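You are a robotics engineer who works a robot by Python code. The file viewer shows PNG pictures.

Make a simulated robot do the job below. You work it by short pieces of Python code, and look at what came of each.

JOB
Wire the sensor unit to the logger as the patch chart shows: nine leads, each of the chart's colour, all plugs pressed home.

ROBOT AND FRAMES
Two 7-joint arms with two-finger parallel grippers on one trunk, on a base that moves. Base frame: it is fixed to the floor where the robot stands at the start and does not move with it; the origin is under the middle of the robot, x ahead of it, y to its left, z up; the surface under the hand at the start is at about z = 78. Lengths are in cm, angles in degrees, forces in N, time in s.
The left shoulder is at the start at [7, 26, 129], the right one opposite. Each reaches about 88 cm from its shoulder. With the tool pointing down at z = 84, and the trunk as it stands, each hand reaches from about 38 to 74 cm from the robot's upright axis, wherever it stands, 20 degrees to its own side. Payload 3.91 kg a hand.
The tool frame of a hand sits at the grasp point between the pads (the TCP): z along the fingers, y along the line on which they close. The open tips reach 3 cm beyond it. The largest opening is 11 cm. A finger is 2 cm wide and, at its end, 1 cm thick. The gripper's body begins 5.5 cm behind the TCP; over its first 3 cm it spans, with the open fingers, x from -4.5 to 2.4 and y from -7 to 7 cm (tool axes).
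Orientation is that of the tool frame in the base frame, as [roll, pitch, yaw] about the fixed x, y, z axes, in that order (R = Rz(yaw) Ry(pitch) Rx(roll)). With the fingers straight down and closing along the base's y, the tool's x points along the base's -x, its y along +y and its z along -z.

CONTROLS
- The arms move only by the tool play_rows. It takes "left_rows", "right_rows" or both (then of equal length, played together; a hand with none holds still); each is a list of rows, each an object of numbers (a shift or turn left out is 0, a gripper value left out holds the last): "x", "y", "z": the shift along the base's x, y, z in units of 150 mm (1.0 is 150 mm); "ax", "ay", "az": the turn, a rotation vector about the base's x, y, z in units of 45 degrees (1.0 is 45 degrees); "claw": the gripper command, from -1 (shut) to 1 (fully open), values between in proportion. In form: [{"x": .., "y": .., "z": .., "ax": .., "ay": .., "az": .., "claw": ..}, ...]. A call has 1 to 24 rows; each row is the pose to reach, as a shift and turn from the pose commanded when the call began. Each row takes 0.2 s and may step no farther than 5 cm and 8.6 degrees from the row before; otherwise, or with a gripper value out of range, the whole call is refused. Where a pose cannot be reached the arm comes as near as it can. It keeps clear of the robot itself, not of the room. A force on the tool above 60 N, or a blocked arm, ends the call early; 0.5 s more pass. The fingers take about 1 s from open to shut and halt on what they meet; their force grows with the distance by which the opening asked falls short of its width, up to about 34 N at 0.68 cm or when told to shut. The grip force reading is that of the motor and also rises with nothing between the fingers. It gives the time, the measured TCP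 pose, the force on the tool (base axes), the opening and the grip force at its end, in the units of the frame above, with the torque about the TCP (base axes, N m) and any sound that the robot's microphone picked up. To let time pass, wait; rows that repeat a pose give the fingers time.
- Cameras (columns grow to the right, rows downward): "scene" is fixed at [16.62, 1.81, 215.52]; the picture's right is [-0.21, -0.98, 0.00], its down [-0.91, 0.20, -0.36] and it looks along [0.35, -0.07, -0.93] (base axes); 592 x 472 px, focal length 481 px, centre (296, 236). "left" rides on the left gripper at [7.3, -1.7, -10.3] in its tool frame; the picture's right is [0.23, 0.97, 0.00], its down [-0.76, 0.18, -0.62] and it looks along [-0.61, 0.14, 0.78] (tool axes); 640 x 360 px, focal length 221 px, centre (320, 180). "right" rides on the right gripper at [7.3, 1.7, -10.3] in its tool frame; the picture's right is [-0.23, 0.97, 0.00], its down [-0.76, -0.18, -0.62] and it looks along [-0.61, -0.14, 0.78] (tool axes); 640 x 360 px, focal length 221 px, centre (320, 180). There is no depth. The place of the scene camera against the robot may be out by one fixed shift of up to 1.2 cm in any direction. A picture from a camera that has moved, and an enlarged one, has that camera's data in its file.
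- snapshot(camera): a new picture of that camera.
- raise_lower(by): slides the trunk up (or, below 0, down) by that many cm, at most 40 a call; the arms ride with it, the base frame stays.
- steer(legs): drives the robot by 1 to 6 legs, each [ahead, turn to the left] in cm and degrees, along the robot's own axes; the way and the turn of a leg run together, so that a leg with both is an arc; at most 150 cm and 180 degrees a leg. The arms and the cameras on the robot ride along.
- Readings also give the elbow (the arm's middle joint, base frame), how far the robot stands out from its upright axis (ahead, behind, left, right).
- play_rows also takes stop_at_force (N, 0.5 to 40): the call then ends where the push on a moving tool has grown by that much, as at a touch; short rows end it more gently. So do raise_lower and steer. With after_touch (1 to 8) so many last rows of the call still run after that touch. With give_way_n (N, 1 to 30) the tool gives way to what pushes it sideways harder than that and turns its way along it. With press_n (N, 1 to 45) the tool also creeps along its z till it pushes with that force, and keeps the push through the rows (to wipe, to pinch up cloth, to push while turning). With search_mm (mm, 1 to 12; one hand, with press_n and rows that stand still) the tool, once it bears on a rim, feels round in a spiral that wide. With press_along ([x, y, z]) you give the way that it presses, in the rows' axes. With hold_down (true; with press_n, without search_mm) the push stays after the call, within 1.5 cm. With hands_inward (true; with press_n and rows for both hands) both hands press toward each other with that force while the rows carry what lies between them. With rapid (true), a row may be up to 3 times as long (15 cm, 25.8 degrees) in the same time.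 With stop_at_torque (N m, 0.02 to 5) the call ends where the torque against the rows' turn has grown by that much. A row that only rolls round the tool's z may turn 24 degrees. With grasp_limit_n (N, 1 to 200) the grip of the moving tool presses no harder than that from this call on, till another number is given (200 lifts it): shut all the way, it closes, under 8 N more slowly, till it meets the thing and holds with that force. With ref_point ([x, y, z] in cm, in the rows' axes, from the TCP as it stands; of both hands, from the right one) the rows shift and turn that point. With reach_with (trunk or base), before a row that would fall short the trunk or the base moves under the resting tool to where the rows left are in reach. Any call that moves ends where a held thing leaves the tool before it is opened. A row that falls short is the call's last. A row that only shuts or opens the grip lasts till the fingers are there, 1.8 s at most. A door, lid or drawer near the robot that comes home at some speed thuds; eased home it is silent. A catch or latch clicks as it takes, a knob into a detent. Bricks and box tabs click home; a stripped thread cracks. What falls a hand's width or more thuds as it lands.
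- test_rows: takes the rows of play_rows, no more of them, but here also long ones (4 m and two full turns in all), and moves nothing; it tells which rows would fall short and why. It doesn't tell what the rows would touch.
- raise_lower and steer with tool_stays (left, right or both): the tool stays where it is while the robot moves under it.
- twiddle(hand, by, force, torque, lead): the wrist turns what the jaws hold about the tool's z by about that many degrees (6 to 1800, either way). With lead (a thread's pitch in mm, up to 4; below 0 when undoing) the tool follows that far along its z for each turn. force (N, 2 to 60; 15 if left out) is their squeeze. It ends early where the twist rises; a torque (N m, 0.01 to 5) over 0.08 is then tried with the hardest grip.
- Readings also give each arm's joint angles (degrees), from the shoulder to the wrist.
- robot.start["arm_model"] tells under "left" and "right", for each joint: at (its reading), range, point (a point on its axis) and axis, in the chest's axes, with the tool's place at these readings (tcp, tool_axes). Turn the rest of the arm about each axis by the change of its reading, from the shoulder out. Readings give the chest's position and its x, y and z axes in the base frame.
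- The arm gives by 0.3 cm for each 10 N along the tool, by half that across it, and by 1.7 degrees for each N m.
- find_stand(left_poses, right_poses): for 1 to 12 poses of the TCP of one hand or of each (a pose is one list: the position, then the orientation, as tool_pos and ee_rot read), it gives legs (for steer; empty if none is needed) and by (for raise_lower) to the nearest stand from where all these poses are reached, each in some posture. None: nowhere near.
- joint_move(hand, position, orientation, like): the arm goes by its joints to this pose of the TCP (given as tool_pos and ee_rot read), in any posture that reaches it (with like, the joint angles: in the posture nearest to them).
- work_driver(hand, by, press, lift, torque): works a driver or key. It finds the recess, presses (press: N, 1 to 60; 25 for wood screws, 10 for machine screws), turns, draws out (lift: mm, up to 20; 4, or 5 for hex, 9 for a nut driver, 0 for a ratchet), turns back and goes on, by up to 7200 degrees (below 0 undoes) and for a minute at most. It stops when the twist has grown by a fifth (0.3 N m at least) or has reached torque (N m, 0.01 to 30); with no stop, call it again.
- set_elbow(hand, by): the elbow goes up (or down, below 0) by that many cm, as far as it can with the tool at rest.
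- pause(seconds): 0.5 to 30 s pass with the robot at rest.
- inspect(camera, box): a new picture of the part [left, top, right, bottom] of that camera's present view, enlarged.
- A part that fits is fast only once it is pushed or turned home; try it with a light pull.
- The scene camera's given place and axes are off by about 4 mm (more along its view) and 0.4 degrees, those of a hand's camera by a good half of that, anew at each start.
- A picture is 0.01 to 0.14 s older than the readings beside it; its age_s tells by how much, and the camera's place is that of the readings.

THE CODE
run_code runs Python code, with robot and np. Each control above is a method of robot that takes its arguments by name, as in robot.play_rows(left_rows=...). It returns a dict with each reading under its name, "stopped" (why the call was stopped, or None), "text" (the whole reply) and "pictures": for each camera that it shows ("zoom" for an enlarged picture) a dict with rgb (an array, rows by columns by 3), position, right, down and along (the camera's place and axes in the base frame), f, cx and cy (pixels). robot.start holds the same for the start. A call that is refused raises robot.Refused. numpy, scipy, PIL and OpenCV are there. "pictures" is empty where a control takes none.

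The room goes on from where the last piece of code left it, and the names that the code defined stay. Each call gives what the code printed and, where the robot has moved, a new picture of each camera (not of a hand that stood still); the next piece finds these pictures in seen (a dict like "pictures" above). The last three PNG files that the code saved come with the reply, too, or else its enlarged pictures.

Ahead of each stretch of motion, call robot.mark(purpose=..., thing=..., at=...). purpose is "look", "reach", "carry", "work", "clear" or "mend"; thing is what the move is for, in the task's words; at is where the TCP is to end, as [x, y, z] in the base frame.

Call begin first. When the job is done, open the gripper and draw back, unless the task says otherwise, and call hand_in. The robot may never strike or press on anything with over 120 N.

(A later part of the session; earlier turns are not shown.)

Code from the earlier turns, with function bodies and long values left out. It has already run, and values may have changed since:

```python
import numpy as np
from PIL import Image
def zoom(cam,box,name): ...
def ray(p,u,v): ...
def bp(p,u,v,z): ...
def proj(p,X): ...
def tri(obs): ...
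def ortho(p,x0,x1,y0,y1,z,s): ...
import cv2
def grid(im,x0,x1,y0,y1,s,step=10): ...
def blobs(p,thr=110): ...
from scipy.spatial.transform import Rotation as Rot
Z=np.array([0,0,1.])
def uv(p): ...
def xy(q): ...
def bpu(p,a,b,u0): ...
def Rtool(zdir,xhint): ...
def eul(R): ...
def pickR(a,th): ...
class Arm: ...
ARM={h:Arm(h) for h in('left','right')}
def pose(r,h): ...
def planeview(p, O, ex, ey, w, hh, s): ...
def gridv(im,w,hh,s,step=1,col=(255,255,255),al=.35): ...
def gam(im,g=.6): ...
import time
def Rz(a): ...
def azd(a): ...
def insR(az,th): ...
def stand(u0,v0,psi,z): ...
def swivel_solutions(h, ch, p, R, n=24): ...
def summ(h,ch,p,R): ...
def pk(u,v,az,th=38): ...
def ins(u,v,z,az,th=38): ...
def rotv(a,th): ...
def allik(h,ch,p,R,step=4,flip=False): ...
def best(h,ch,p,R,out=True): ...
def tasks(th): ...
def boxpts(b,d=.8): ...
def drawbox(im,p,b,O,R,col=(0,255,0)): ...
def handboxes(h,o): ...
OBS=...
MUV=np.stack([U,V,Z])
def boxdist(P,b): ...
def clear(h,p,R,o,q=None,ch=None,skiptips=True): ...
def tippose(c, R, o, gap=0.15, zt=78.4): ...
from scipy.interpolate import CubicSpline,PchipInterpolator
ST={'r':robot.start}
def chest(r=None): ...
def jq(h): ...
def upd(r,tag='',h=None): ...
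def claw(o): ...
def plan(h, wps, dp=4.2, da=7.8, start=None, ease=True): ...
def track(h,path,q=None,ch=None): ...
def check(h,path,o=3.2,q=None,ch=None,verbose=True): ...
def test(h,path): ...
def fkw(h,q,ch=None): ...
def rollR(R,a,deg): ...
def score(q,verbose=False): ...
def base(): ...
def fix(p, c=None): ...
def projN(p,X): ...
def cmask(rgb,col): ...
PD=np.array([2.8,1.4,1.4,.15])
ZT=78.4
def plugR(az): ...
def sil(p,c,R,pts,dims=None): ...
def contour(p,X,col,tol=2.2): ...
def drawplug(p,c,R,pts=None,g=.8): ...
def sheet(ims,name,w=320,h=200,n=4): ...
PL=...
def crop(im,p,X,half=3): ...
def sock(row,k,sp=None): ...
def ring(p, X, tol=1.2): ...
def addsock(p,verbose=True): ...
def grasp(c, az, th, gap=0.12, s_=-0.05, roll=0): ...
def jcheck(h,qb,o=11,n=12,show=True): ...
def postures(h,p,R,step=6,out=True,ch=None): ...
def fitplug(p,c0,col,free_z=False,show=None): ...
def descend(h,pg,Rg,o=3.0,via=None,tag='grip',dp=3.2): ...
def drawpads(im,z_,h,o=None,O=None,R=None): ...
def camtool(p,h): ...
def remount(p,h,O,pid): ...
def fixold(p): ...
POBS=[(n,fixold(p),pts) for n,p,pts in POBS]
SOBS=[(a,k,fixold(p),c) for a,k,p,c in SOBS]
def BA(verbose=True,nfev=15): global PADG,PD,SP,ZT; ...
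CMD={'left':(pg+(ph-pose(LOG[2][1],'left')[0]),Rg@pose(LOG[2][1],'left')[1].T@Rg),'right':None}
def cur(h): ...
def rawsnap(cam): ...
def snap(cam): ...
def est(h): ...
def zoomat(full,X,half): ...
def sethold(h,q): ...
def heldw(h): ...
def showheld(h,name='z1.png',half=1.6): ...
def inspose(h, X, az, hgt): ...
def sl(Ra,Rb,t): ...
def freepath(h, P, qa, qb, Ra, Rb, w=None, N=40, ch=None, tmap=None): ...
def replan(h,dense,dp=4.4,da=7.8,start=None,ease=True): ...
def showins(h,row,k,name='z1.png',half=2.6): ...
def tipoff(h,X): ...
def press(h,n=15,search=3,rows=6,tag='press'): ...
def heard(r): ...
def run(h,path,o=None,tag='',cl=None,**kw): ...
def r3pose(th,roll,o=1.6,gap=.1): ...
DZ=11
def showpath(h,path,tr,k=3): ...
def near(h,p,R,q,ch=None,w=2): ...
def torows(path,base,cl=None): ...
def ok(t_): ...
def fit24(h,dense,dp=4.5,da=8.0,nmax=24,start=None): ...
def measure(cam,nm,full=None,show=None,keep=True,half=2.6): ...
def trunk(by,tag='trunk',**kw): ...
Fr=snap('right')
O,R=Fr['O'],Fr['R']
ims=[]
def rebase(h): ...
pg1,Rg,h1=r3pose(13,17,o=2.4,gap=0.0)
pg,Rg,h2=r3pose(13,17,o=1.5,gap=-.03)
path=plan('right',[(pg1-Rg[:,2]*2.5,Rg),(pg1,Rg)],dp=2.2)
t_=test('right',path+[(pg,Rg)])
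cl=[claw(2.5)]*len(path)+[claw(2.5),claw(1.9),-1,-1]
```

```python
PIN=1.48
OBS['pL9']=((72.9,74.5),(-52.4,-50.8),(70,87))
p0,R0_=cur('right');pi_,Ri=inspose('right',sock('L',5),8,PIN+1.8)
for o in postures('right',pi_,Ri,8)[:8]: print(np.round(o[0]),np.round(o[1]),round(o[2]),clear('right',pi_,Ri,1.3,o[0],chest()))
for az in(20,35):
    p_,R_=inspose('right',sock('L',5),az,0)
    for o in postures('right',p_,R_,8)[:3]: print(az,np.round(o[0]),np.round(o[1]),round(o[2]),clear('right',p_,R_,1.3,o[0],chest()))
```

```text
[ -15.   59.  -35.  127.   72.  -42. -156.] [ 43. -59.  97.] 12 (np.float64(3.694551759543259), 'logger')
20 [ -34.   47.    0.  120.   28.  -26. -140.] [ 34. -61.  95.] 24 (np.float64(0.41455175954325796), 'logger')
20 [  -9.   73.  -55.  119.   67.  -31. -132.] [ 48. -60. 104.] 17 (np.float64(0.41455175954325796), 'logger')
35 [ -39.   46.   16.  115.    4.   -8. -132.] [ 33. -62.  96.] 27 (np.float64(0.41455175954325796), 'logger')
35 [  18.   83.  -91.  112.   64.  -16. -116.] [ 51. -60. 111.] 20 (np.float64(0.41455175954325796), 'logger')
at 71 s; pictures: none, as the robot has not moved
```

```python
c_,Rc=chest();UP=22;ch3=(c_+Z*UP,Rc)
for az in(0,15,30):
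    p_,R_=inspose('right',sock('L',5),az,0)
    for o in postures('right',p_,R_,8,ch=ch3)[:3]: print(az,np.round(o[0]),np.round(o[1]),round(o[2]),clear('right',p_,R_,1.3,o[0],ch3))
def showpath(h,path,tr,k=3,ch=None):
    ch=ch or chest()
    for i in sorted(set(list(range(0,len(path),k))+[len(path)-1])):
        p,R=path[i];print(i,uv(p).round(1),'z',R[:,2]@MUV.T,'x',R[:,0]@MUV.T,np.round(tr[i][0]).astype(int),'elb',np.round(uv(fkw(h,tr[i][0],ch)[2][3])),'%.1f %s'%clear(h,p,R,3,tr[i][0],ch))
pi_,Ri=inspose('right',sock('L',5),18,PIN+1.8);qe=postures('right',pi_,Ri,3,ch=ch3)[0][0]
ps=p0+Z*UP
P=[ps,xy([87,-58,114]),xy([82,-48,127]),xy([76,-38,134]),xy([66,-31,132]),xy([59,-27,121]),xy([60,-28,106]),xy([66,-30.5,94]),pi_]
dense,Q=freepath('right',P,jq('right'),qe,R0_,Ri,N=60,ch=ch3)
path=replan('right',dense,start=(ps,R0_));tr=check('right',path,1.3,ch=ch3);showpath('right',path,tr,3,ch3)
```

```text
0 [ -10.   24.  -24.   74.   52.   -9. -140.] [ 33. -45. 105.] 32 (np.float64(0.41455175954325796), 'logger')
0 [ -12.   18.  -11.   76.   42.   -3. -148.] [ 30. -43. 104.] 24 (np.float64(0.41455175954325796), 'logger')
0 [  -6.   30.  -39.   72.   61.  -16. -132.] [ 37. -46. 106.] 23 (np.float64(0.41455175954325796), 'logger')
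15 [ -13.   34.  -28.   74.   44.   -1. -132.] [ 35. -50. 108.] 40 (np.float64(0.41455175954325796), 'logger')
15 [ -16.   28.  -15.   76.   34.    4. -140.] [ 32. -49. 107.] 32 (np.float64(0.41455175954325796), 'logger')
15 [  -9.   39.  -43.   72.   53.   -7. -124.] [ 38. -51. 109.] 31 (np.float64(0.41455175954325796), 'logger')
30 [ -12.   42.  -34.   69.   39.   12. -124.] [ 38. -53. 111.] 45 (np.float64(0.41455175954325796), 'logger')
30 [ -16.   37.  -21.   71.   29.   15. -132.] [ 36. -53. 110.] 40 (np.float64(0.41455175954325796), 'logger')
30 [  -7.   45.  -49.   67.   49.    7. -116.] [ 41. -53. 112.] 35 (np.float64(0.41455175954325796), 'logger')
rows 40 clear 2.0 chart @0 ikerr 1.79 margins [ 30  24 107   1  15  21  13] qend [ -20   15   15   86    4    5 -159] elbow end [ 26. -46. 105.] min v -61.0 min z 103.0
0 [ 91.2 -61.3 105.2] z [ 0.25 -0.2  -0.95] x [-0.05  0.97 -0.22] [ 37  48  39  40   4 -79  60] elb [ 58. -45. 122.] 2.0 chart
3 [ 88.3 -59.4 111. ] z [ 0.28 -0.33 -0.9 ] x [-0.3   0.86 -0.41] [ 25  45  38  67   0 -93  54] elb [ 54. -46. 118.] 2.9 chart
6 [ 87. -58. 114.] z [ 0.56 -0.44 -0.7 ] x [-0.34  0.66 -0.68] [ 10  41  40  88  -1 -84  51] elb [ 49. -48. 114.] 5.1 chart
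9 [ 85.2 -54.9 119. ] z [ 0.8  -0.43 -0.43] x [-0.25  0.41 -0.88] [ -5  42  38 105   3 -71  52] elb [ 43. -53. 113.] 4.9 chart
12 [ 82.9 -49.7 125.3] z [ 0.93 -0.34 -0.12] x [-0.08  0.12 -0.99] [-24  57  21 116  41 -61  39] elb [ 42. -61. 121.] 4.7 wall
15 [ 79.3 -43.  131.5] z [ 0.96 -0.21  0.18] x [ 0.13 -0.2  -0.97] [-17  58   6 126  68 -47   2] elb [ 44. -59. 120.] 6.3 wall
18 [ 72.7 -35.2 133.7] z [ 0.93 -0.01  0.37] x [ 0.32 -0.49 -0.81] [-13  50  -3 139  69 -30 -29] elb [ 42. -56. 116.] 8.8 wall
21 [ 62.8 -29.1 129.3] z [0.91 0.2  0.37] x [ 0.39 -0.71 -0.58] [-18   3  31 143   0 -12 -38] elb [ 22. -40. 103.] 20.3 table
24 [ 59.  -27.  120.5] z [0.93 0.33 0.18] x [ 0.37 -0.88 -0.3 ] [-33   2  24 143   0 -11 -58] elb [ 14. -44. 107.] 21.2 wall
27 [ 59.4 -27.4 112.2] z [0.93 0.36 0.05] x [ 0.35 -0.93  0.07] [-35   1  24 136  -3  -9 -79] elb [ 13. -44. 108.] 20.9 wall
30 [ 60.3 -28.2 104.7] z [ 0.92  0.38 -0.05] x [ 0.37 -0.82  0.45] [ -35    3   23  125   -5   -4 -101] elb [ 13. -45. 108.] 19.6 logger
33 [ 63.2 -29.5  98.3] z [ 0.92  0.38 -0.12] x [ 0.33 -0.56  0.76] [ -32    7   22  112   -4    0 -123] elb [ 17. -46. 107.] 13.0 logger
36 [ 67.2 -30.9  92.2] z [ 0.92  0.35 -0.18] x [ 0.27 -0.22  0.94] [ -26   12   19   98    0    3 -144] elb [ 22. -46. 106.] 7.4 logger
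39 [ 70.9 -31.8  88. ] z [ 0.93  0.3  -0.23] x [0.21 0.07 0.97] [ -20   15   15   86    4    5 -159] elb [ 26. -46. 105.] 3.3 logger
at 71 s; pictures: none, as the robot has not moved
```

```python
def multipath(h,segs,qa,Ra,ch=None,start=None):
    # segs: [(positions, q at its end, R at its end)]
    ch=ch or chest();c,Rc=ch;A=ARM[h];P=[start];idx=[0]
    for ps_,q,R in segs: P+=list(ps_);idx.append(len(P)-1)
    P=np.array(P);s=np.r_[0,np.cumsum(np.linalg.norm(np.diff(P,axis=0),axis=1))];s/=s[-1];fp=PchipInterpolator(s,P)
    fq=PchipInterpolator(s[idx],np.array([qa]+[g[1] for g in segs]));w=np.array([1,1,.7,1,.7,.7,.5]);q=np.array(qa,float);out=[];N=70
    for t in np.linspace(0,1,N+1)[1:]:
        qr=fq(t);pl=Rc.T@(fp(t)-c)
        for k in range(30):
            x,R,pts,ax=A.fk(q);J=np.cross(ax,x-pts).T*w;Ji=np.linalg.pinv(J)
            dq=w*(np.degrees(Ji@(pl-x))+.5*(np.eye(7)-Ji@J)@((qr-q)/w));m=np.abs(dq).max();q=q+dq*min(1,15/m)
            if m<.05: break
        out.append((fp(t),Rc@A.fk(q)[1]))
    e0=Rot.from_matrix(Ra@(Rc@A.fk(qa)[1]).T).as_rotvec();e1=Rot.from_matrix(segs[-1][2]@out[-1][1].T).as_rotvec()
    return [(p,Rot.from_rotvec(e0*(1-t)+e1*t).as_matrix()@R) for (p,R),t in zip(out,np.linspace(0,1,N+1)[1:])]
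def posik(h,p,qr,ch=None):
    c,Rc=ch or chest();A=ARM[h];q=np.array(qr,float);qr=q.copy();pl=Rc.T@(p-c)
    for k in range(60):
        x,R,pts,ax=A.fk(q);J=np.cross(ax,x-pts).T;Ji=np.linalg.pinv(J);dq=np.degrees(Ji@(pl-x))+.5*(np.eye(7)-Ji@J)@(qr-q);q=q+dq*min(1,15/np.abs(dq).max())
    return q,Rc@A.fk(q)[1]
pm=xy([60,-24,123])
for qr in([10,50,-45,120,20,50,-55],[20,50,-60,115,0,60,-55],[0,40,-25,120,-30,50,-55]):
    qm,Rm=posik('right',pm,qr,ch3);print(np.round(qm),Rm[:,2]@MUV.T,Rm[:,0]@MUV.T)
    dense=multipath('right',[([xy([87,-58,114]),xy([82,-47,127]),xy([76,-36,134]),xy([67,-27,132]),pm],qm,Rm),([xy([60,-26,107]),xy([66,-30,94]),pi_],qe,Ri)],jq('right'),R0_,ch3,ps)
    path=replan('right',dense,start=(ps,R0_));tr=check('right',path,1.3,ch=ch3)
```

```text
[  7.  88. -46. 105.  27.  69. -55.] [-0.46  0.88  0.12] [0.71 0.28 0.65]
rows 60 clear 1.8 chart @0 ikerr 2.93 margins [  1  28 104  38   1  35  34] qend [ -19   34  -17   84   34    0 -138] elbow end [ 33. -52. 109.] min v -62.0 min z 109.0
[ 25.  87. -54. 103.   3.  74. -55.] [-0.57  0.82  0.03] [0.73 0.5  0.47]
rows 63 clear -0.1 wall @31 ikerr 3.86 margins [ 1 44 60 37 10 34 31] qend [ -20   32  -13   84   31    1 -141] elbow end [ 32. -52. 108.] min v -65.0 min z 108.0
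[ -6.  71.  -5.  99. -31.  79. -55.] [-0.57  0.79  0.23] [0.82 0.52 0.22]
rows 53 clear 2.0 chart @0 ikerr 0.01 margins [ 47  56 100  38  35  31  44] qend [ -14   42  -37   82   49   -7 -128] elbow end [ 38. -54. 111.] min v -61.0 min z 110.0
at 71 s; pictures: none, as the robot has not moved
```

```python
def evalpath(h,path,q=None,ch=None,o=1.3,skip=0):
    ch=ch or chest();tr=track(h,path,q,ch);A=ARM[h]
    mg=min(np.minimum(t[0]-A.lim[:,0],A.lim[:,1]-t[0]).min() for t in tr);er=max(t[1]+t[2]/5 for t in tr)
    el=np.array([uv(ch[1]@A.fk(t[0])[2][3]+ch[0]) for t in tr])
    return mg,er,el[:,1].min(),el[:,2].min(),tr
out=[];t0=time.time()
for q6 in(-20,0,15,30):
  for q5 in(-20,10):
    for q7 in(-30,-60):
        qm,Rm=posik('right',pm,[-10,45,-10,128,q5,q6,q7],ch3)
        dense=multipath('right',[([xy([87,-58,114]),xy([82,-47,127]),xy([76,-36,134]),xy([67,-27,132]),pm],qm,Rm),([xy([60,-26,107]),xy([66,-30,94]),pi_],qe,Ri)],jq('right'),R0_,ch3,ps)
        path=replan('right',dense,start=(ps,R0_));e=evalpath('right',path,ch=ch3);out.append((len(path),e[:4],dense));print(q6,q5,q7,np.round(qm),len(path),np.round(e[:4],1))
print(time.time()-t0)
```

```text
-20 -20 -30 [-37.  28.  21. 147.   2. -18. -30.] 40 [  1.    2.1 -56.5 106.3]
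-20 -20 -60 [-37.  28.  21. 147.   2. -18. -60.] 39 [  1.    1.9 -59.9 106. ]
-20 10 -30 [-36.  32.   3. 146.  26. -15. -30.] 41 [  1.    1.7 -55.8 105.9]
-20 10 -60 [-36.  32.   3. 146.  26. -15. -60.] 40 [  1.    1.6 -59.8 105.5]
0 -20 -30 [-37.  28.  20. 136.   2.   9. -30.] 42 [  7.3   0.  -56.5 106.7]
0 -20 -60 [-37.  28.  20. 136.   2.   9. -60.] 41 [  6.9   0.  -60.3 107.7]
0 10 -30 [-35.  32.   2. 137.  27.   7. -30.] 43 [  6.4   0.  -55.  107.8]
0 10 -60 [-35.  32.   2. 137.  27.   7. -60.] 41 [  6.4   0.  -58.6 108.8]
15 -20 -30 [-35.  31.  21. 128.   0.  26. -30.] 43 [ 15.    0.  -57.7 107.3]
15 -20 -60 [-35.  31.  21. 128.   0.  26. -60.] 42 [ 15.1   0.  -60.9 108.1]
15 10 -30 [-34.  34.   3. 130.  26.  22. -30.] 44 [ 13.1   0.  -55.6 108.2]
15 10 -60 [-34.  34.   3. 130.  26.  22. -60.] 42 [ 13.4   0.  -58.7 109.1]
30 -20 -30 [-31.  35.  20. 121.  -3.  42. -30.] 45 [ 22.7   0.  -58.9 107.9]
30 -20 -60 [-31.  35.  20. 121.  -3.  42. -60.] 44 [ 22.8   0.  -61.2 108.6]
30 10 -30 [-31.  36.   3. 123.  24.  36. -30.] 44 [ 20.1   0.  -56.9 108.6]
30 10 -60 [-31.  36.   3. 123.  24.  36. -60.] 43 [ 20.4   0.  -58.9 109.4]
9.594982385635376
at 71 s; pictures: none, as the robot has not moved
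```

```python
dense=out[8][2];path=replan('right',dense,start=(ps,R0_));tr=check('right',path,1.3,ch=ch3);showpath('right',path,tr,4,ch3)
robot.mark(purpose='carry',thing='red lead to logger socket 5',at=pi_.tolist())
r=trunk(UP)
zh=showheld('right')
```

```text
rows 43 clear 2.4 chart @0 ikerr 0.02 margins [ 27  49 102  15  62  37  25] qend [ -21   26   -3   85   22    3 -147] elbow end [ 30. -50. 107.] min v -58.0 min z 107.0
0 [ 91.2 -61.3 105.2] z [ 0.31 -0.25 -0.92] x [-0.03  0.96 -0.27] [ 32  45  41  47   5 -78  60] elb [ 56. -45. 120.] 2.4 chart
4 [ 89.2 -60.1 109.1] z [ 0.66 -0.42 -0.62] x [-0.07  0.79 -0.61] [ 11  36  43  80   6 -65  57] elb [ 48. -46. 112.] 4.4 chart
8 [ 86.7 -57.5 114.8] z [ 0.91 -0.36 -0.2 ] x [ 0.04  0.55 -0.83] [ -3  31  45  96   6 -40  53] elb [ 40. -48. 109.] 4.8 chart
12 [ 84.1 -52.  122.2] z [ 0.98 -0.12  0.18] x [ 0.21  0.24 -0.95] [-13  31  43 104   6 -17  44] elb [ 36. -51. 109.] 6.7 chart
16 [ 80.6 -44.1 129.5] z [0.87 0.2  0.46] x [ 0.48 -0.07 -0.88] [-18  35  40 110   7   1  29] elb [ 35. -54. 111.] 11.1 wall
20 [ 74.2 -33.7 133.9] z [0.62 0.52 0.59] x [ 0.77 -0.26 -0.58] [-21  39  34 118   6  15   9] elb [ 36. -56. 113.] 9.1 wall
24 [ 61.8 -24.6 127.3] z [0.43 0.72 0.54] x [ 0.9  -0.32 -0.3 ] [-31  34  22 129   4  25 -21] elb [ 29. -57. 112.] 8.0 wall
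28 [ 59.9 -25.1 111.9] z [0.62 0.74 0.27] x [ 0.77 -0.63 -0.07] [-39  28  14 120   3  23 -54] elb [ 23. -57. 112.] 8.1 wall
32 [ 61.3 -27.3 102. ] z [0.76 0.65 0.06] x [ 0.59 -0.72  0.37] [-38  26   8 111   7  18 -84] elb [ 23. -56. 111.] 9.4 wall
36 [ 65.2 -29.6  95.2] z [ 0.85  0.52 -0.09] x [ 0.39 -0.51  0.77] [ -32   27    4  100   12   11 -111] elb [ 25. -54. 110.] 9.5 logger
40 [ 69.5 -31.4  89.5] z [ 0.91  0.36 -0.2 ] x [ 0.24 -0.08  0.97] [ -24   27   -1   89   20    5 -138] elb [ 29. -52. 108.] 4.9 logger
42 [ 70.9 -31.8  88. ] z [ 0.93  0.3  -0.23] x [0.21 0.07 0.97] [ -21   26   -3   85   22    3 -147] elb [ 30. -50. 107.] 3.3 logger
trunk left t 74.8 uv [ 37.    36.25 123.37] F [0.4, 0.0, 0.5] open 2.96 grip 0.0 q [ 52  54 -99 125  61 -20 -79] elb [ -5.  45. 124.] chestz 139.8
trunk right t 74.8 uv [ 92.09 -61.53 103.44] F [-0.1, 0.8, -1.1] open 1.31 grip 34.2 q [ 37  47  40  37   4 -74  62] elb [ 58. -45. 122.] chestz 139.8
   left cmd - reading [-0.    0.03  0.05]
   right cmd - reading [-0.1  -0.1   0.13]
at 75 s; pictures: scene, right, left, z1.png
```

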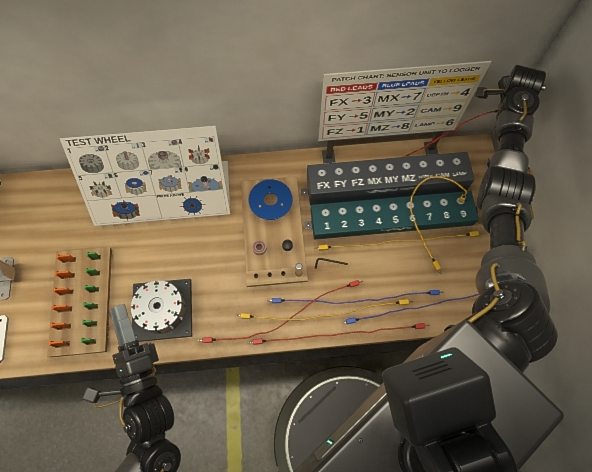

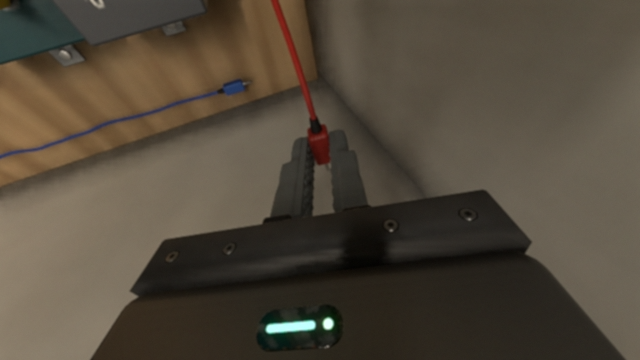

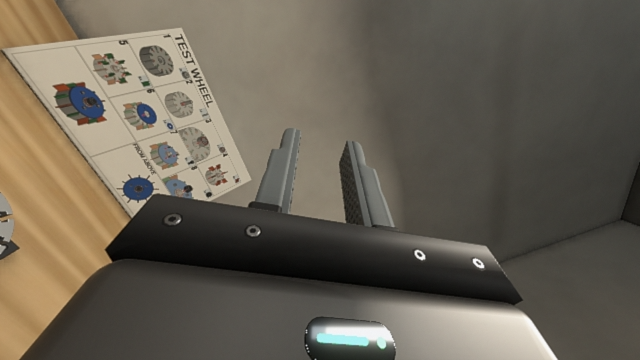

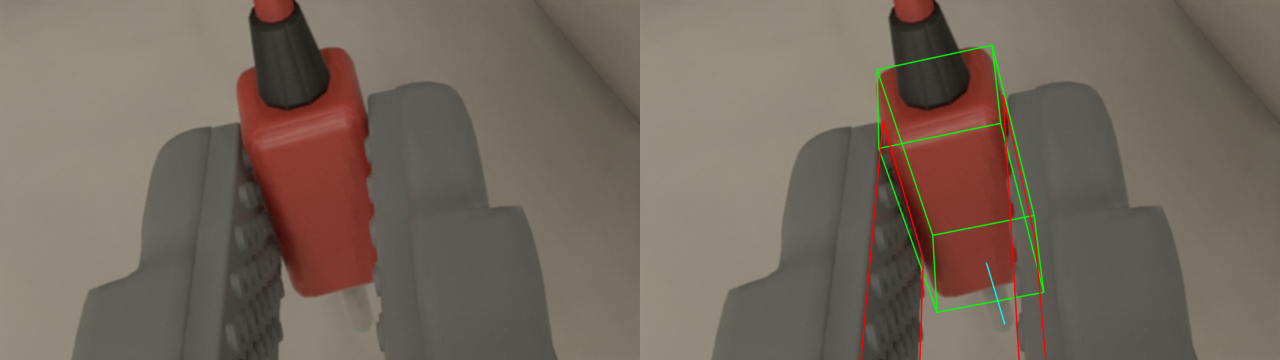

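```python
ps,R0_=cur('right');out=[];pm=xy([51,-29,121])
for q6 in(20,35,50):
  for q5 in(-10,15):
    for q7 in(-10,-40):
        qm,Rm=posik('right',pm,[-35,25,15,125,q5,q6,q7])
        dense=multipath('right',[([xy([87,-58,114]),xy([82,-48,127]),xy([75,-38,133.5]),xy([62,-30,131]),pm],qm,Rm),([xy([53,-29.5,108]),xy([62,-30.5,95]),pi_],qe,Ri)],jq('right'),R0_,None,ps)
        path=replan('right',dense);e=evalpath('right',path);out.append((len(path),e[:4],dense));print(len(out)-1,q6,q5,q7,np.round(qm),len(path),np.round(e[:4],1),'hang',uv(pm+Rm[:,2]*2.5+Rm[:,0]*4.5).round())
```

```text
0 20 -10 -10 [-52.  15.  26. 136.  -1.  33. -10.] 46 [  6.2   0.  -54.3 105.8] hang [ 56. -28. 119.]
1 20 -10 -40 [-52.  15.  26. 136.  -1.  33. -40.] 44 [  6.3   0.  -57.9 106.4] hang [ 56. -30. 121.]
2 20 15 -10 [-52.  17.  13. 137.  16.  32. -10.] 47 [  5.6   0.  -53.4 106.3] hang [ 56. -28. 119.]
3 20 15 -40 [-52.  17.  13. 137.  16.  32. -40.] 45 [  5.8   0.  -56.6 106.9] hang [ 56. -30. 121.]
4 35 -10 -10 [-48.  18.  26. 130.  -3.  45. -10.] 48 [ 12.5   0.  -55.4 106.5] hang [ 56. -28. 120.]
5 35 -10 -40 [-48.  18.  26. 130.  -3.  45. -40.] 45 [ 12.4   0.  -59.  107. ] hang [ 56. -29. 122.]
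6 35 15 -10 [-48.  19.  13. 131.  16.  44. -10.] 48 [ 11.5   0.  -53.7 106.9] hang [ 56. -28. 120.]
7 35 15 -40 [-48.  19.  13. 131.  16.  44. -40.] 46 [ 11.6   0.  -56.8 107.5] hang [ 56. -30. 121.]
8 50 -10 -10 [-44.  21.  25. 125.  -4.  56. -10.] 49 [ 17.9   0.  -56.6 107.1] hang [ 56. -27. 121.]
9 50 -10 -40 [-44.  21.  25. 125.  -4.  56. -40.] 47 [ 18.1   0.  -59.7 107.7] hang [ 56. -29. 122.]
10 50 15 -10 [-44.  21.  13. 125.  15.  55. -10.] 49 [ 17.2   0.  -54.5 107.2] hang [ 56. -28. 121.]
11 50 15 -40 [-44.  21.  13. 125.  15.  55. -40.] 47 [ 17.1   0.  -57.5 108.1] hang [ 56. -30. 122.]
at 75 s; pictures: none, as the robot has not moved
```

```python
dense=out[5][2];i_=int(np.argmin([np.linalg.norm(uv(d[0])-[67,-33,133]) for d in dense]))
pathA,kw=fit24('right',dense[:i_+1]);tr=check('right',pathA,1.3);t_=test('right',pathA);print(kw);assert ok(t_)
r=run('right',pathA,tag='lift',**kw)
```

```text
rows 24 clear 2.3 chart @0 ikerr 0.01 margins [ 38  54 102  24  74  37 111] qend [-28  38  32 120  10  33  -2] elbow end [ 33. -58. 113.] min v -58.0 min z 108.0
test: every row is in reach
{}
lift right t 80.1 uv [ 67.71 -32.36 132.48] F [-0.8, -0.9, -0.6] open 1.32 grip 34.6 q [-28  38  31 120  11  33  -2] elb [ 33. -58. 113.] chestz 140.0
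at 80 s; pictures: scene, right
```

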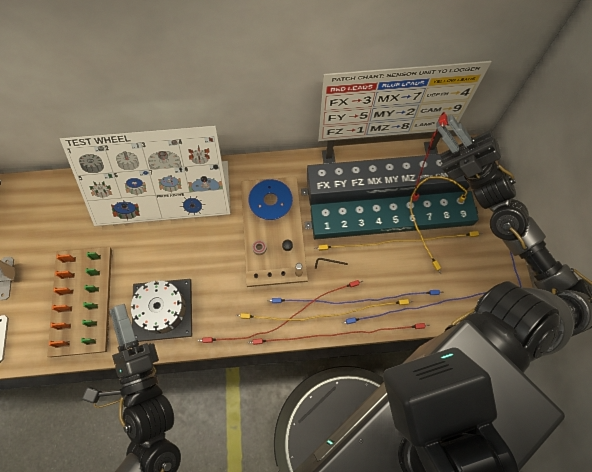

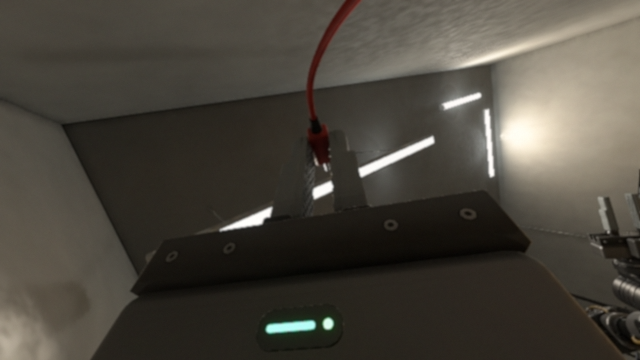

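```python
pathB,kw=fit24('right',dense[i_+1:]);tr=check('right',pathB,1.3);t_=test('right',pathB);print(kw);assert ok(t_)
r=run('right',pathB,tag='carry',**kw)
def sceneview(c=(68,-35,84),half=22,name='z2.png'):
    Fs=snap('scene');z_=zoomat(Fs,xy(c),half);Image.fromarray(cv2.resize(gam(z_['rgb'],.85),None,fx=1.5,fy=1.5,interpolation=cv2.INTER_CUBIC)).save(name);return z_
def seesock(h,row,k):
    Fh=snap(h);D=[]
    for rw,kk in((row,k-1),(row,k+1),('S',k),('S',k-1),('S',k+1),(row,k-2),(row,k+2)) if row=='L' else ((row,k-1),(row,k+1),(row,k-2),(row,k+2)):
        if not 1<=kk<=9: continue
        z_=zoomat(Fh,sock(rw,kk),2.2)
        if z_ is None: continue
        r_=ring(z_,sock(rw,kk))
        if r_ is not None:
            d=bp(fix(z_),*r_[0],sock(rw,kk)[2])-sock(rw,kk);print(' ',rw,kk,'seen - model',uv(d)[:2]);SOBS.append((rw,kk,{a:b for a,b in z_.items() if a!='rgb'},r_[0]));D.append(d)
    return D
sceneview();D=seesock('right','L',5);z_=showins('right','L',5)
```

```text
rows 22 clear 3.3 logger @21 ikerr 0.01 margins [ 15  44 117  13  61  70  26] qend [ -21   27   -3   85   23    3 -146] elbow end [ 30. -50. 107.] min v -59.0 min z 107.0
test: every row is in reach
{}
carry right t 87.8 uv [ 70.88 -31.77  87.84] F [0.6, -1.2, 0.1] open 1.31 grip 34.0 q [ -20   27   -5   85   24    3 -146] elb [ 30. -51. 107.] chestz 140.03
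  S 5 seen - model [-0.13 -0.04]
  S 6 seen - model [-0.14  0.01]
  L 3 seen - model [ 0.04 -0.09]
tip - socket [-0.    0.06  1.73] axis [-0.  0. -1.]
at 88 s; pictures: scene, right, z2.png, z1.png
```

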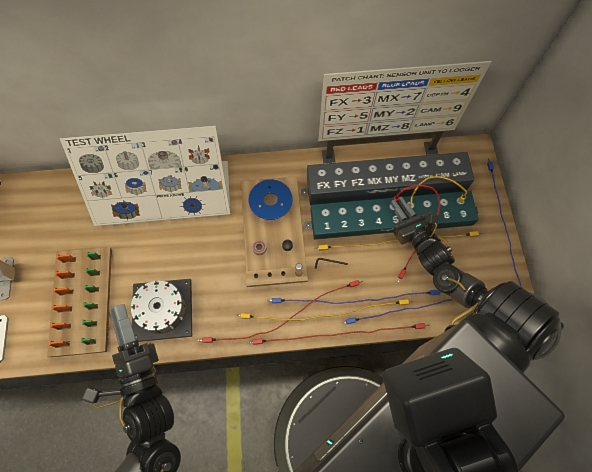

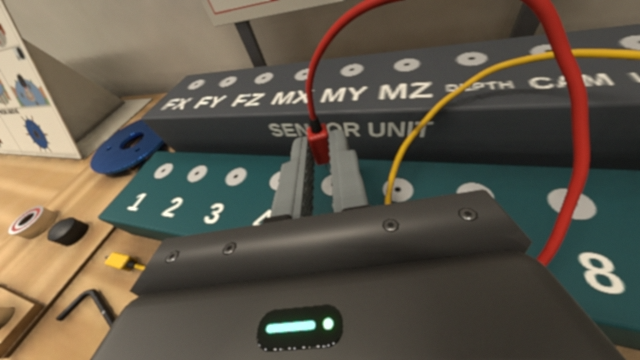

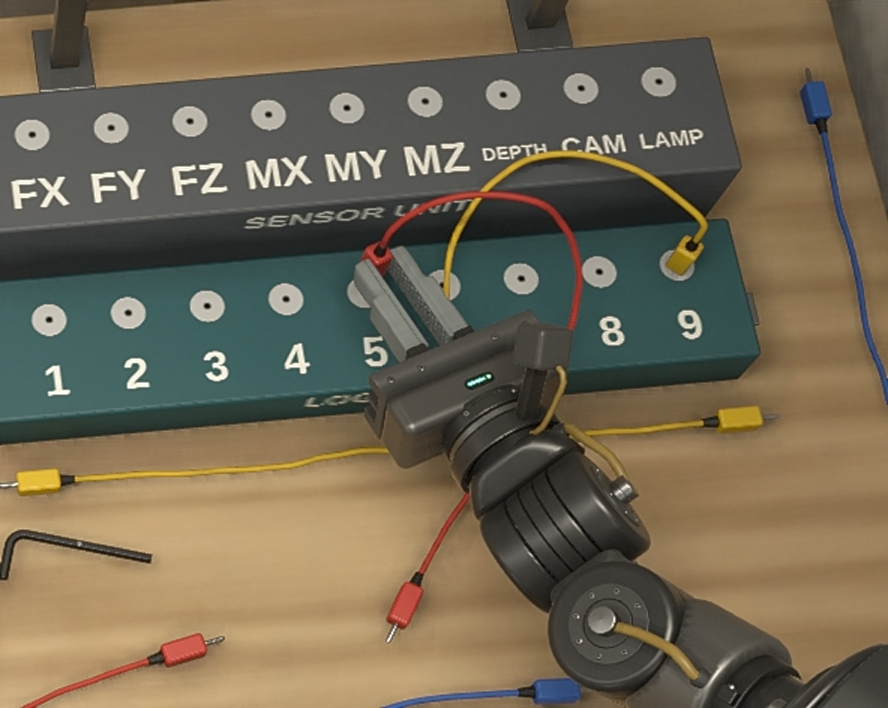

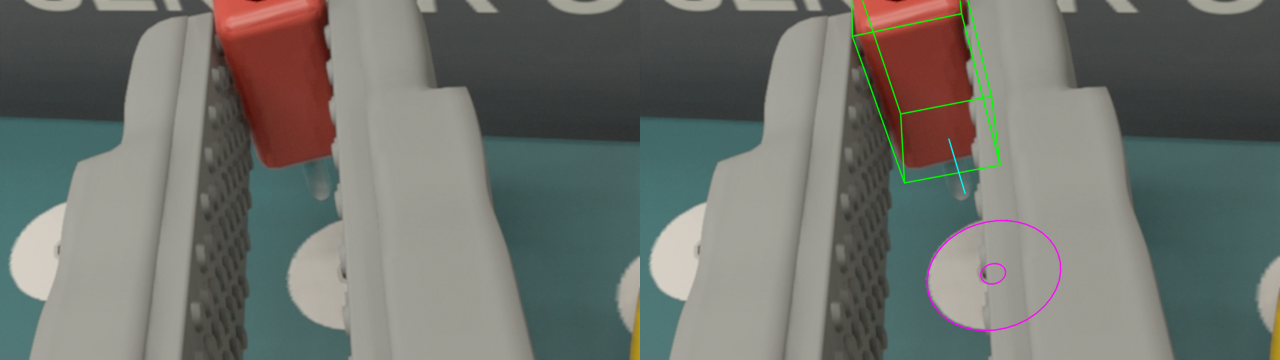

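```python
def drawplug(p,c,R,pts=None,g=.8):
    im=gam(p['rgb'],g).copy();pf=fix(p)
    if pts is not None:
        for x in pts: cv2.circle(im,tuple(x.astype(int)),1,(255,0,255),-1)
    drawbox(im,pf,[(-d/2,d/2) for d in PD[:3]],c,R)
    C,z=projN(pf,c+R[:,0]*(PD[0]/2+PIN-.175));cv2.circle(im,tuple(int(x*16-8) for x in C),int(16*.175*pf['f']/z),(0,255,255),1,cv2.LINE_AA,4)
    return im
def insert(h,row,k,corr=(0,0),over=.6,fmax=14,what='plug'):
    X=sock(row,k)+xy([corr[0],corr[1],0]);d=tipoff(h,X);p0,R0_=cur(h);lat=d*[1,1,0];H=d[2]
    zs=list(np.linspace(H,.35,max(1,int(np.ceil((H-.35)/.5)))+1)[1:])+[.1,-.15]+list(np.linspace(-.45,-PIN-over,7))
    path=[(p0-lat*min(1,(H-z)/max(H-.6,.2))+Z*(z-H),R0_) for z in zs]
    robot.mark(purpose='work',thing='%s into %s'%(what,('logger socket %d'%k) if row=='L' else 'sensor socket '+SN[k-1]),at=(p0-d-Z*PIN).tolist())
    r=run(h,path,tag='insert',stop_at_force=fmax);print('tip',uv(tipoff(h,sock(row,k))),'torque',r[h+'_ft_torque']);return r
SN=['FX','FY','FZ','MX','MY','MZ','DEPTH','CAM','LAMP']
r=insert('right','L',5,corr=(.01,-.07),what='red plug');z_=showins('right','L',5,half=2)
```

```text
insert right t 91.2 uv [ 70.77 -31.92  84.78] F [-1.4, 0.3, 2.7] open 1.31 grip 34.0 q [ -18   25   -6   76   24    9 -145] elb [ 31. -48. 106.] chestz 140.14
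  STOPPED: stopped in row 12 (right hand): the force on the tool changed by as much as was asked; the commanded pose now lies on the row's line, as far along as the tool got
   ['heard: snap']
  off target by [-0.15  0.05  0.59] 0.5
   []
tip [-0.13 -0.08 -1.4 ] torque [-0.02, -0.01, 0.04]
tip - socket [-0.13 -0.08 -1.4 ] axis [ 0.01  0.01 -1.  ]
at 91 s; pictures: scene, right, z1.png
```

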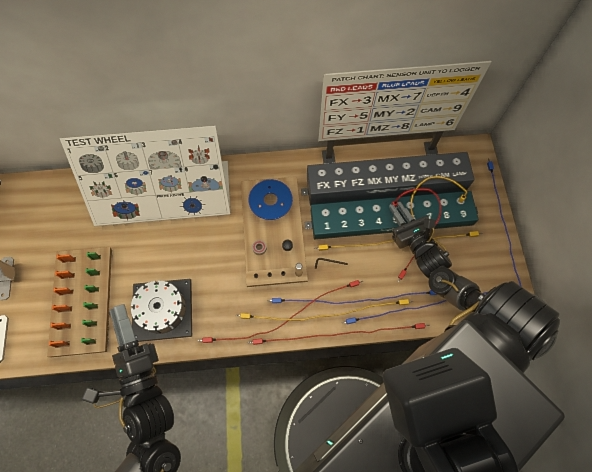

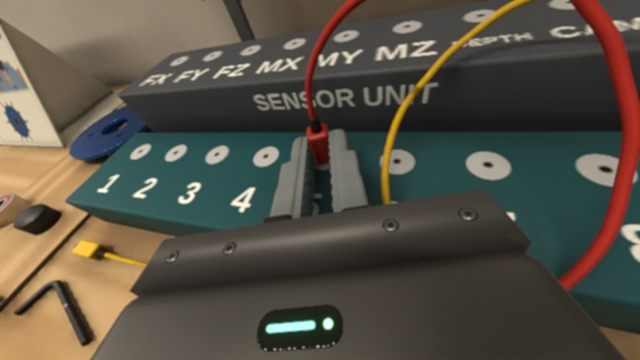

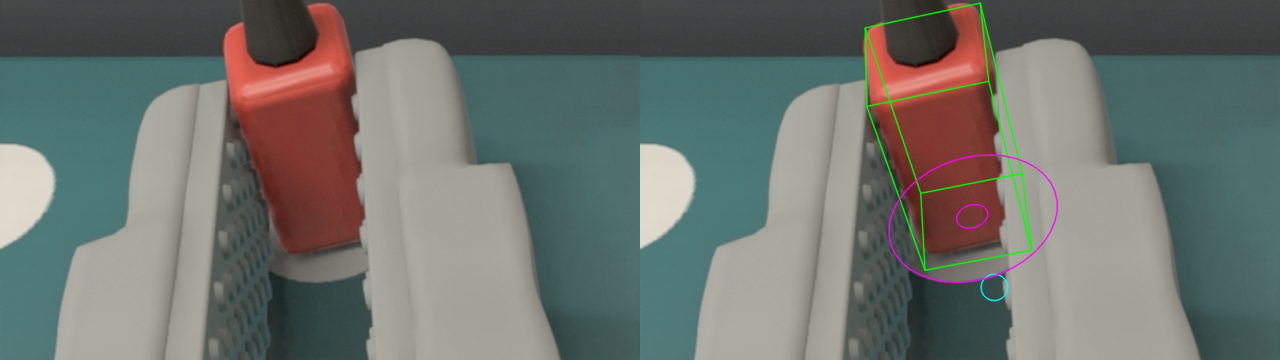

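```python
def tug(h,what):
    p0,R0_=cur(h);f=ST['r'][h+'_contact_force'][2];dz=float(np.clip((f+3.2)/15,.25,1.1));z0=est(h)[0][2]
    robot.mark(purpose='work',thing=what+': light pull',at=(p0+Z*dz).tolist())
    r=run(h,[(p0+Z*dz,R0_)]*3,tag='tug');print('  rose by %.2f'%(est(h)[0][2]-z0),'asked %.2f'%dz);return r
r=tug('right','red plug in logger socket 5')
def findplug(nm,u,v,az,cam='scene',show='z1.png'):
    PL[nm]=(u,v,az);x=measure(cam,nm,show=show,keep=False,half=3)
    if x is not None: PL[nm]=tuple(x)
    return x
Fs=snap('scene');print(uv(bp(fix(Fs),402,274,78.8)))
g=uv(bp(fix(Fs),402,274,78.8));findplug('R3b',g[0],g[1],160)
```

```text
tug right t 91.9 uv [ 70.92 -31.91  84.73] F [-2.0, 0.0, -6.2] open 1.31 grip 33.8 q [ -18   26   -6   78   24    7 -145] elb [ 31. -49. 107.] chestz 140.12
  rose by -0.01 asked 0.39
[ 53.5  -30.74  78.8 ]
plug scene [ 53.34 -30.83 141.6 ] med res 0.029
at 92 s; pictures: scene, z1.png
```

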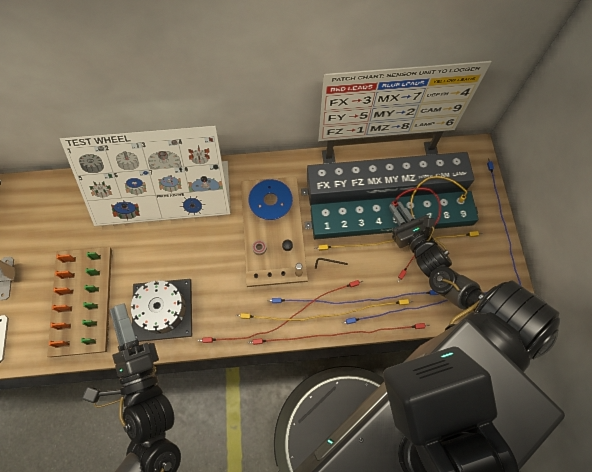

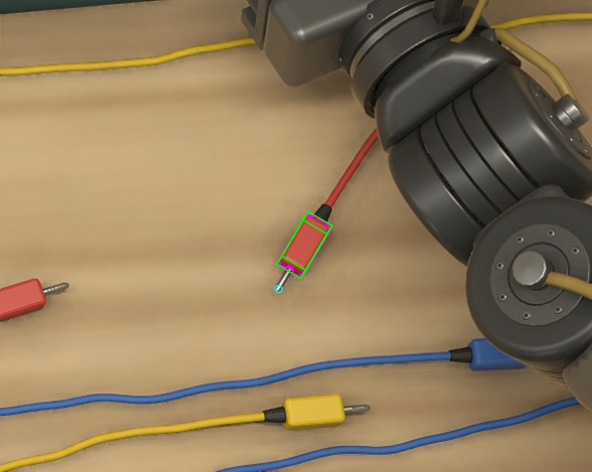

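```python
OBS['pL5']=((72.9,74.5),(-31.7,-30.1),(70,87))
def route(h,pre,vias,pe,Re,o=3.0,qbias=None,verbose=True,nb=5,tail=None):
    # pre: poses to pass first as they are; then through vias to (pe,Re). Tries a plain turn and joint-led turns.
    st=pre[-1] if pre else cur(h);A=ARM[h];q0=track(h,plan(h,pre))[-1][0] if pre else jq(h)
    dpre=[];last=cur(h)
    for p,R in pre: dpre+=[(last[0]+(p-last[0])*t,sl(last[1],R,t)) for t in(.25,.5,.75,1)];last=(p,R)
    P=np.array([st[0]]+list(vias)+[pe]);s=np.r_[0,np.cumsum(np.linalg.norm(np.diff(P,axis=0),axis=1))];s/=s[-1];fp=PchipInterpolator(s,P);T_=np.linspace(0,1,51)[1:]
    cands=[('turn',[(fp(t),sl(st[1],Re,min(1,t*1.06))) for t in T_])]
    ps=postures(h,pe,Re,8,out=False);ps=sorted([x for x in ps if x[2]>10],key=lambda x:np.linalg.norm(x[0]-q0)-1.5*min(x[2],35))
    for x in ps[:nb*2:2]: cands.append(('joint',freepath(h,P,q0,x[0],st[1],Re,N=50)[0]))
    res=[]
    for nm,d in cands:
        dense=dpre+d+(tail or []);path=replan(h,dense,4.5,8.0);mg,er,ev,ez,tr=evalpath(h,path)
        k0=len(plan(h,pre)) if pre else 0;cs=[clear(h,p,R,o,t[0],chest()) for (p,R),t in list(zip(path,tr))[k0:]];c=min(cs)
        mend=np.minimum(tr[-1][0]-A.lim[:,0],A.lim[:,1]-tr[-1][0]).min()
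        cost=len(path)+1.5*max(0,16-mg)+50*(er>.2)+3*max(0,-60-ev)+8*max(0,2-c[0])+.2*max(0,30-mend)
        res.append((cost,dense));
        if verbose: print(nm,'cost %.0f rows %d margin %.0f err %.1f elbow v %.0f z %.0f clear %.1f %s'%(cost,len(path),mg,er,ev,ez,*c),np.round(tr[-1][0]).astype(int))
    return min(res,key=lambda x:x[0])[1]
def backoff(h,d1=4.5,d2=8,up=(1.2,4)):
    pe,Re=est(h);return [(pe-Re[:,2]*d1+Z*up[0],Re),(pe-Re[:,2]*d2+Z*up[1],Re)]
pg,Rg=grasp(PL['R3b'][:2],PL['R3b'][2],30,gap=.06);print(clear('right',pg,Rg,3))
dense=route('right',backoff('right'),[xy([57,-33,93])],pg+Z*5.5,Rg)
path,kw=fit24('right',dense,nmax=22);tr=check('right',path);showpath('right',path,tr);print(kw)
```

```text
(np.float64(2.932302145897635), 'logger')
turn cost 49 rows 19 margin 4 err 0.0 elbow v -62 z 107 clear 3.1 wall [  1  55 -18  87 -80  -5 -15]
joint cost 68 rows 26 margin 9 err 0.0 elbow v -65 z 107 clear 0.4 wall [  3  58 -25  88 -75  -2 -13]
joint cost 65 rows 26 margin 10 err 0.0 elbow v -65 z 107 clear 0.5 wall [  3  58 -26  88 -74  -2 -13]
rows 19 clear 1.6 pL5 @0 ikerr 0.01 margins [ 27  49 129  19   4  59  25] qend [  1  55 -18  87 -80  -5 -15] elbow end [ 48. -54. 118.] min v -62.0 min z 107.0
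0 [ 68.7 -32.6  86.1] z [ 0.93  0.3  -0.23] x [0.22 0.07 0.97] [ -22   26   -6   83   26    6 -146] elb [ 29. -51. 107.] 1.5 pL5
3 [ 62.2 -34.1  91.6] z [ 0.89  0.25 -0.38] x [0.38 0.03 0.92] [ -37   28   -3  108   26  -14 -145] elb [ 24. -56. 111.] 6.9 logger
6 [ 59.5 -33.6  92.7] z [ 0.72  0.18 -0.66] x [ 0.69 -0.1   0.72] [ -39   33    0  121   15  -43 -127] elb [ 25. -59. 114.] 6.6 wall
9 [ 57.5 -33.1  93. ] z [ 0.46  0.15 -0.87] x [ 0.88 -0.24  0.42] [-35  54   0 125 -29 -56 -60] elb [ 37. -62. 120.] 3.1 wall
12 [ 56.1 -32.7  92.5] z [ 0.14  0.18 -0.98] x [ 0.92 -0.38  0.06] [-17  63  -9 120 -63 -37 -16] elb [ 45. -60. 122.] 5.3 wall
15 [ 55.1 -32.2  90.2] z [-0.2   0.24 -0.95] x [ 0.82 -0.49 -0.3 ] [ -7  60 -13 105 -74 -16 -10] elb [ 47. -57. 121.] 7.9 wall
18 [ 54.6 -31.8  86.8] z [-0.39  0.31 -0.87] x [ 0.68 -0.54 -0.5 ] [  1  55 -18  87 -80  -5 -15] elb [ 48. -54. 118.] 7.8 logger
{}
at 92 s; pictures: none, as the robot has not moved
```

```python
ph=pg+Z*5.5
for o in sorted(postures('right',ph,Rg,8,out=False),key=lambda o:o[0][6]): print(np.round(o[0]),np.round(o[1]),round(o[2]))
print()
for o in sorted(postures('right',pg,Rg,8,out=False),key=lambda o:o[0][6]): print(np.round(o[0]),np.round(o[1]),round(o[2]))
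print()
p_,R_=ins(85.2,-15.4,88,15,30)
for o in sorted(postures('right',p_,R_,12),key=lambda o:o[0][6]): print(np.round(o[0]),np.round(o[1]),round(o[2]))
```

```text
[  4.  60. -29.  89. -72.  -1. -12.] [ 50. -55. 120.] 12
[ 23.  68. -65.  92. -53.   8.  -4.] [ 54. -54. 125.] 31
[  51.   69. -106.   94.  -35.   14.    4.] [ 58. -52. 129.] 41
[  72.   64. -140.   96.  -18.   16.   12.] [ 60. -48. 132.] 7
[ 71.  19. 140.  89.  70.   0.  52.] [ 62. -24. 126.] 7

[   8.   -4.   56.   85.    6. -115. -164.] [ 33. -28. 103.] 0
[  10.   -5.   62.   85.   -8. -115. -156.] [ 34. -26. 103.] 0
[  2.  46. -14.  72. -81. -12. -28.] [ 46. -51. 114.] 3
[  8.  55. -37.  77. -67.   0. -20.] [ 50. -52. 117.] 17
[ 20.  61. -62.  80. -53.   8. -12.] [ 53. -52. 121.] 31
[ 35.  63. -88.  82. -40.  14.  -4.] [ 56. -51. 124.] 44
[  50.   62. -114.   84.  -26.   17.    4.] [ 58. -49. 126.] 33
[  61.   58. -136.   85.  -13.   19.   12.] [ 60. -46. 128.] 11
[ 62.  19. 143.  76.  70.  -2.  60.] [ 60. -25. 122.] 4

[   8.   17.   -1.   78.    9.  -31. -160.] [ 41. -36. 105.] 12
[   9.   25.  -14.   78.   13.  -33. -148.] [ 43. -39. 106.] 24
[  12.   32.  -27.   78.   17.  -35. -136.] [ 46. -41. 109.] 36
[  17.   39.  -42.   78.   20.  -37. -124.] [ 49. -43. 111.] 48
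[  24.   44.  -58.   78.   22.  -40. -112.] [ 53. -43. 114.] 60
[  33.   47.  -76.   77.   23.  -43. -100.] [ 55. -43. 117.] 61
[ 43.  49. -94.  77.  23. -46. -88.] [ 58. -42. 120.] 53
[  53.   48. -111.   78.   22.  -49.  -76.] [ 60. -40. 123.] 36
[  62.   46. -126.   78.   21.  -52.  -64.] [ 62. -38. 125.] 21
[  69.   42. -139.   78.   18.  -54.  -52.] [ 63. -35. 127.] 8
[ 16.  -6.  37.  79.  -5. -30. 164.] [ 36. -23. 104.] 8
at 92 s; pictures: none, as the robot has not moved
```

```python
def jcheck(h,qb,o=3,n=12,show=True,qa=None):
    qa=jq(h) if qa is None else qa;out=[]
    for s_ in np.linspace(0,1,n):
        q=qa+(np.array(qb)-qa)*s_;p,R,pts=fkw(h,q);c=clear(h,p,R,o,q,chest(),skiptips=False);out.append(c)
        if show: print('  ',uv(p),'z',R[:,2]@MUV.T,'elb',np.round(uv(pts[3])),'%.1f %s'%c)
    return min(out)
pre=backoff('right',4.5,7,(1.2,6));pb=plan('right',pre,dp=3.5);qb0=track('right',pb)[-1][0];print(np.round(qb0))
qh=near('right',ph,Rg,np.array([33,68,-80,93,-46,10,0.]),w=0);print(np.round(qh));print(jcheck('right',qh,qa=qb0))
```

```text
[ -34.   28.   -3.  102.   28.   -3. -148.]
[ 34.  69. -80.  93. -46.  11.  -1.]
   [ 64.44 -33.94  92.44] z [ 0.92  0.3  -0.24] elb [ 25. -56. 111.] 7.2 pL5
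   [ 64.53 -25.96  92.07] z [ 0.83  0.5  -0.25] elb [ 29. -55. 110.] 6.8 pL5
   [ 63.46 -19.36  91.89] z [ 0.69  0.67 -0.26] elb [ 33. -54. 110.] 6.5 logger
   [ 61.62 -14.44  91.59] z [ 0.53  0.8  -0.29] elb [ 37. -53. 110.] 6.5 logger
   [ 59.42 -11.32  90.99] z [ 0.36  0.87 -0.34] elb [ 40. -53. 111.] 7.1 rod
   [ 57.28 -10.02  90.06] z [ 0.19  0.89 -0.41] elb [ 44. -52. 113.] 5.4 rod
   [ 55.52 -10.48  88.88] z [ 0.03  0.87 -0.49] elb [ 47. -52. 115.] 5.3 rod
   [ 54.34 -12.52  87.65] z [-0.1   0.81 -0.58] elb [ 49. -52. 117.] 5.6 table
   [ 53.79 -15.94  86.62] z [-0.2   0.71 -0.67] elb [ 52. -52. 119.] 4.4 table
   [ 53.79 -20.48  86.01] z [-0.28  0.59 -0.76] elb [ 53. -52. 122.] 3.8 table
   [ 54.14 -25.86  86.04] z [-0.34  0.45 -0.82] elb [ 55. -53. 124.] 4.2 table
   [ 54.56 -31.79  86.8 ] z [-0.39  0.31 -0.87] elb [ 55. -54. 127.] 5.5 table
(np.float64(3.8484707695957923), 'table')
at 92 s; pictures: none, as the robot has not moved
```

```python
def release_to(h,dense,thing,at,o=3.0,prev='plug'):
    pe,Re=est(h);path,kw=fit24(h,dense,nmax=22,start=(pe,Re));path=[(pe+Z*.05,Re)]*2+path
    t_=test(h,path);assert ok(t_)
    robot.mark(purpose='reach',thing=thing,at=list(map(float,at)))
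    return run(h,path,cl=[claw(o)]*len(path),tag='next',**kw)
r=release_to('right',dense,'red lead, free plug',pg)
x=measure('right','R3b',show='z1.png',keep=False);sceneview()
```

```text
test: every row is in reach
next right t 96.6 uv [ 54.66 -31.72  86.63] F [0.8, 0.2, -0.1] open 2.99 grip 0.1 q [  6  60 -32  88 -71   1 -13] elb [ 50. -54. 120.] chestz 140.05
plug right [ 53.2  -30.8  141.13] med res 0.011
at 97 s; pictures: scene, right, z1.png, z2.png
```

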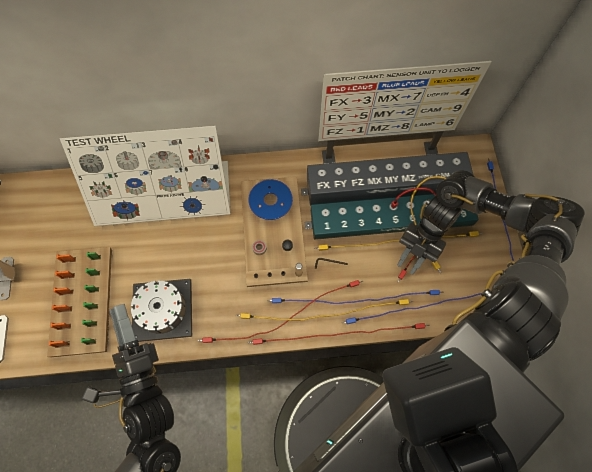

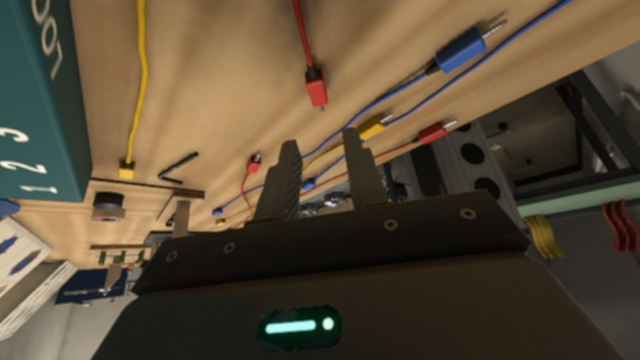

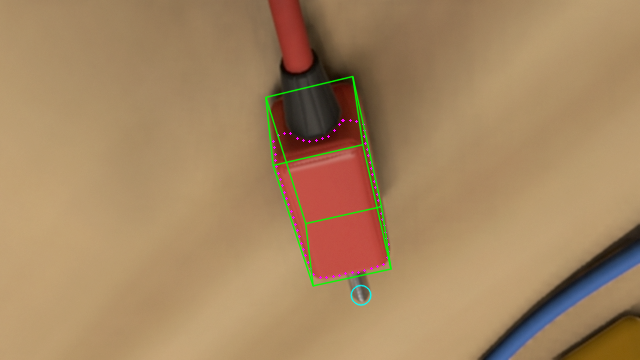

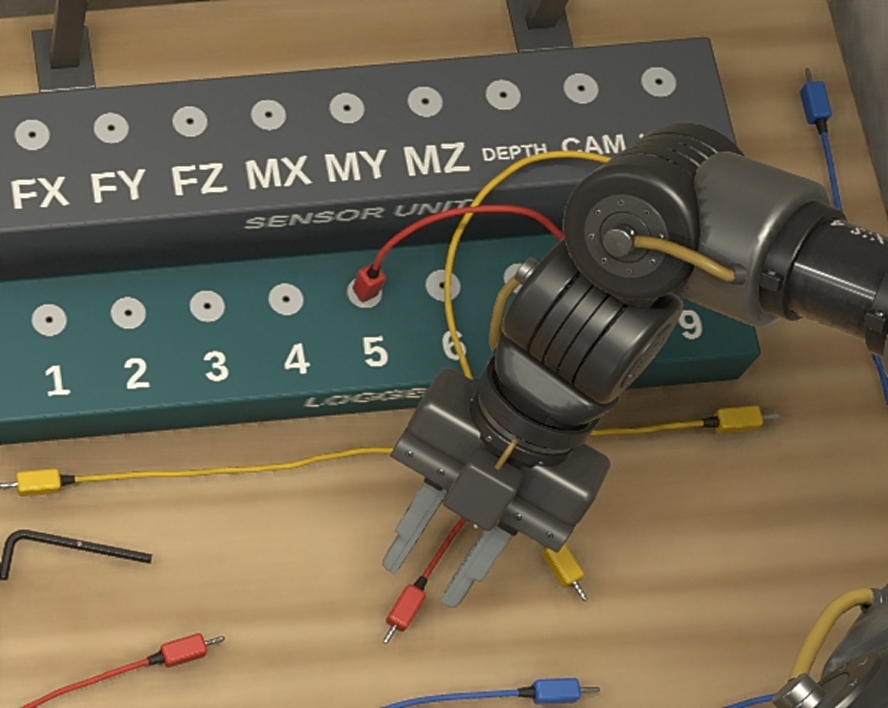

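```python
def grip(h,nm,x,th,gap=.06,o=3.0,roll=0,s_=-.05):
    PL[nm]=tuple(x[:3]);rebase(h);pg,Rg=grasp(x[:2],x[2],th,gap=gap,roll=roll,s_=s_)
    path=plan(h,[(pg+Z*1.8,Rg),(pg,Rg)],dp=2.2);check(h,path,o);t_=test(h,path);assert ok(t_)
    r=run(h,path+[(pg,Rg)]*3,cl=[claw(o)]*(len(path)+1)+[-1,-1],tag='grip')
    sethold(h,PL[nm]);return r
r=grip('right','R3b',x,30);zh=showheld('right')
```

```text
rows 4 clear 3.0 table @3 ikerr 0.02 margins [ 72  78 111  58  14 115 152] qend [  7  55 -36  77 -68   0 -20] elbow end [ 49. -52. 117.] min v -54.0 min z 117.0
test: every row is in reach
grip right t 98.8 uv [ 54.48 -31.72  81.23] F [0.4, -0.2, 0.2] open 1.3 grip 33.7 q [  8  55 -36  76 -68   0 -21] elb [ 49. -52. 117.] chestz 140.05
held c [-0.09  0.    2.9 ] tilt 30.5
at 99 s; pictures: scene, right, z1.png
```

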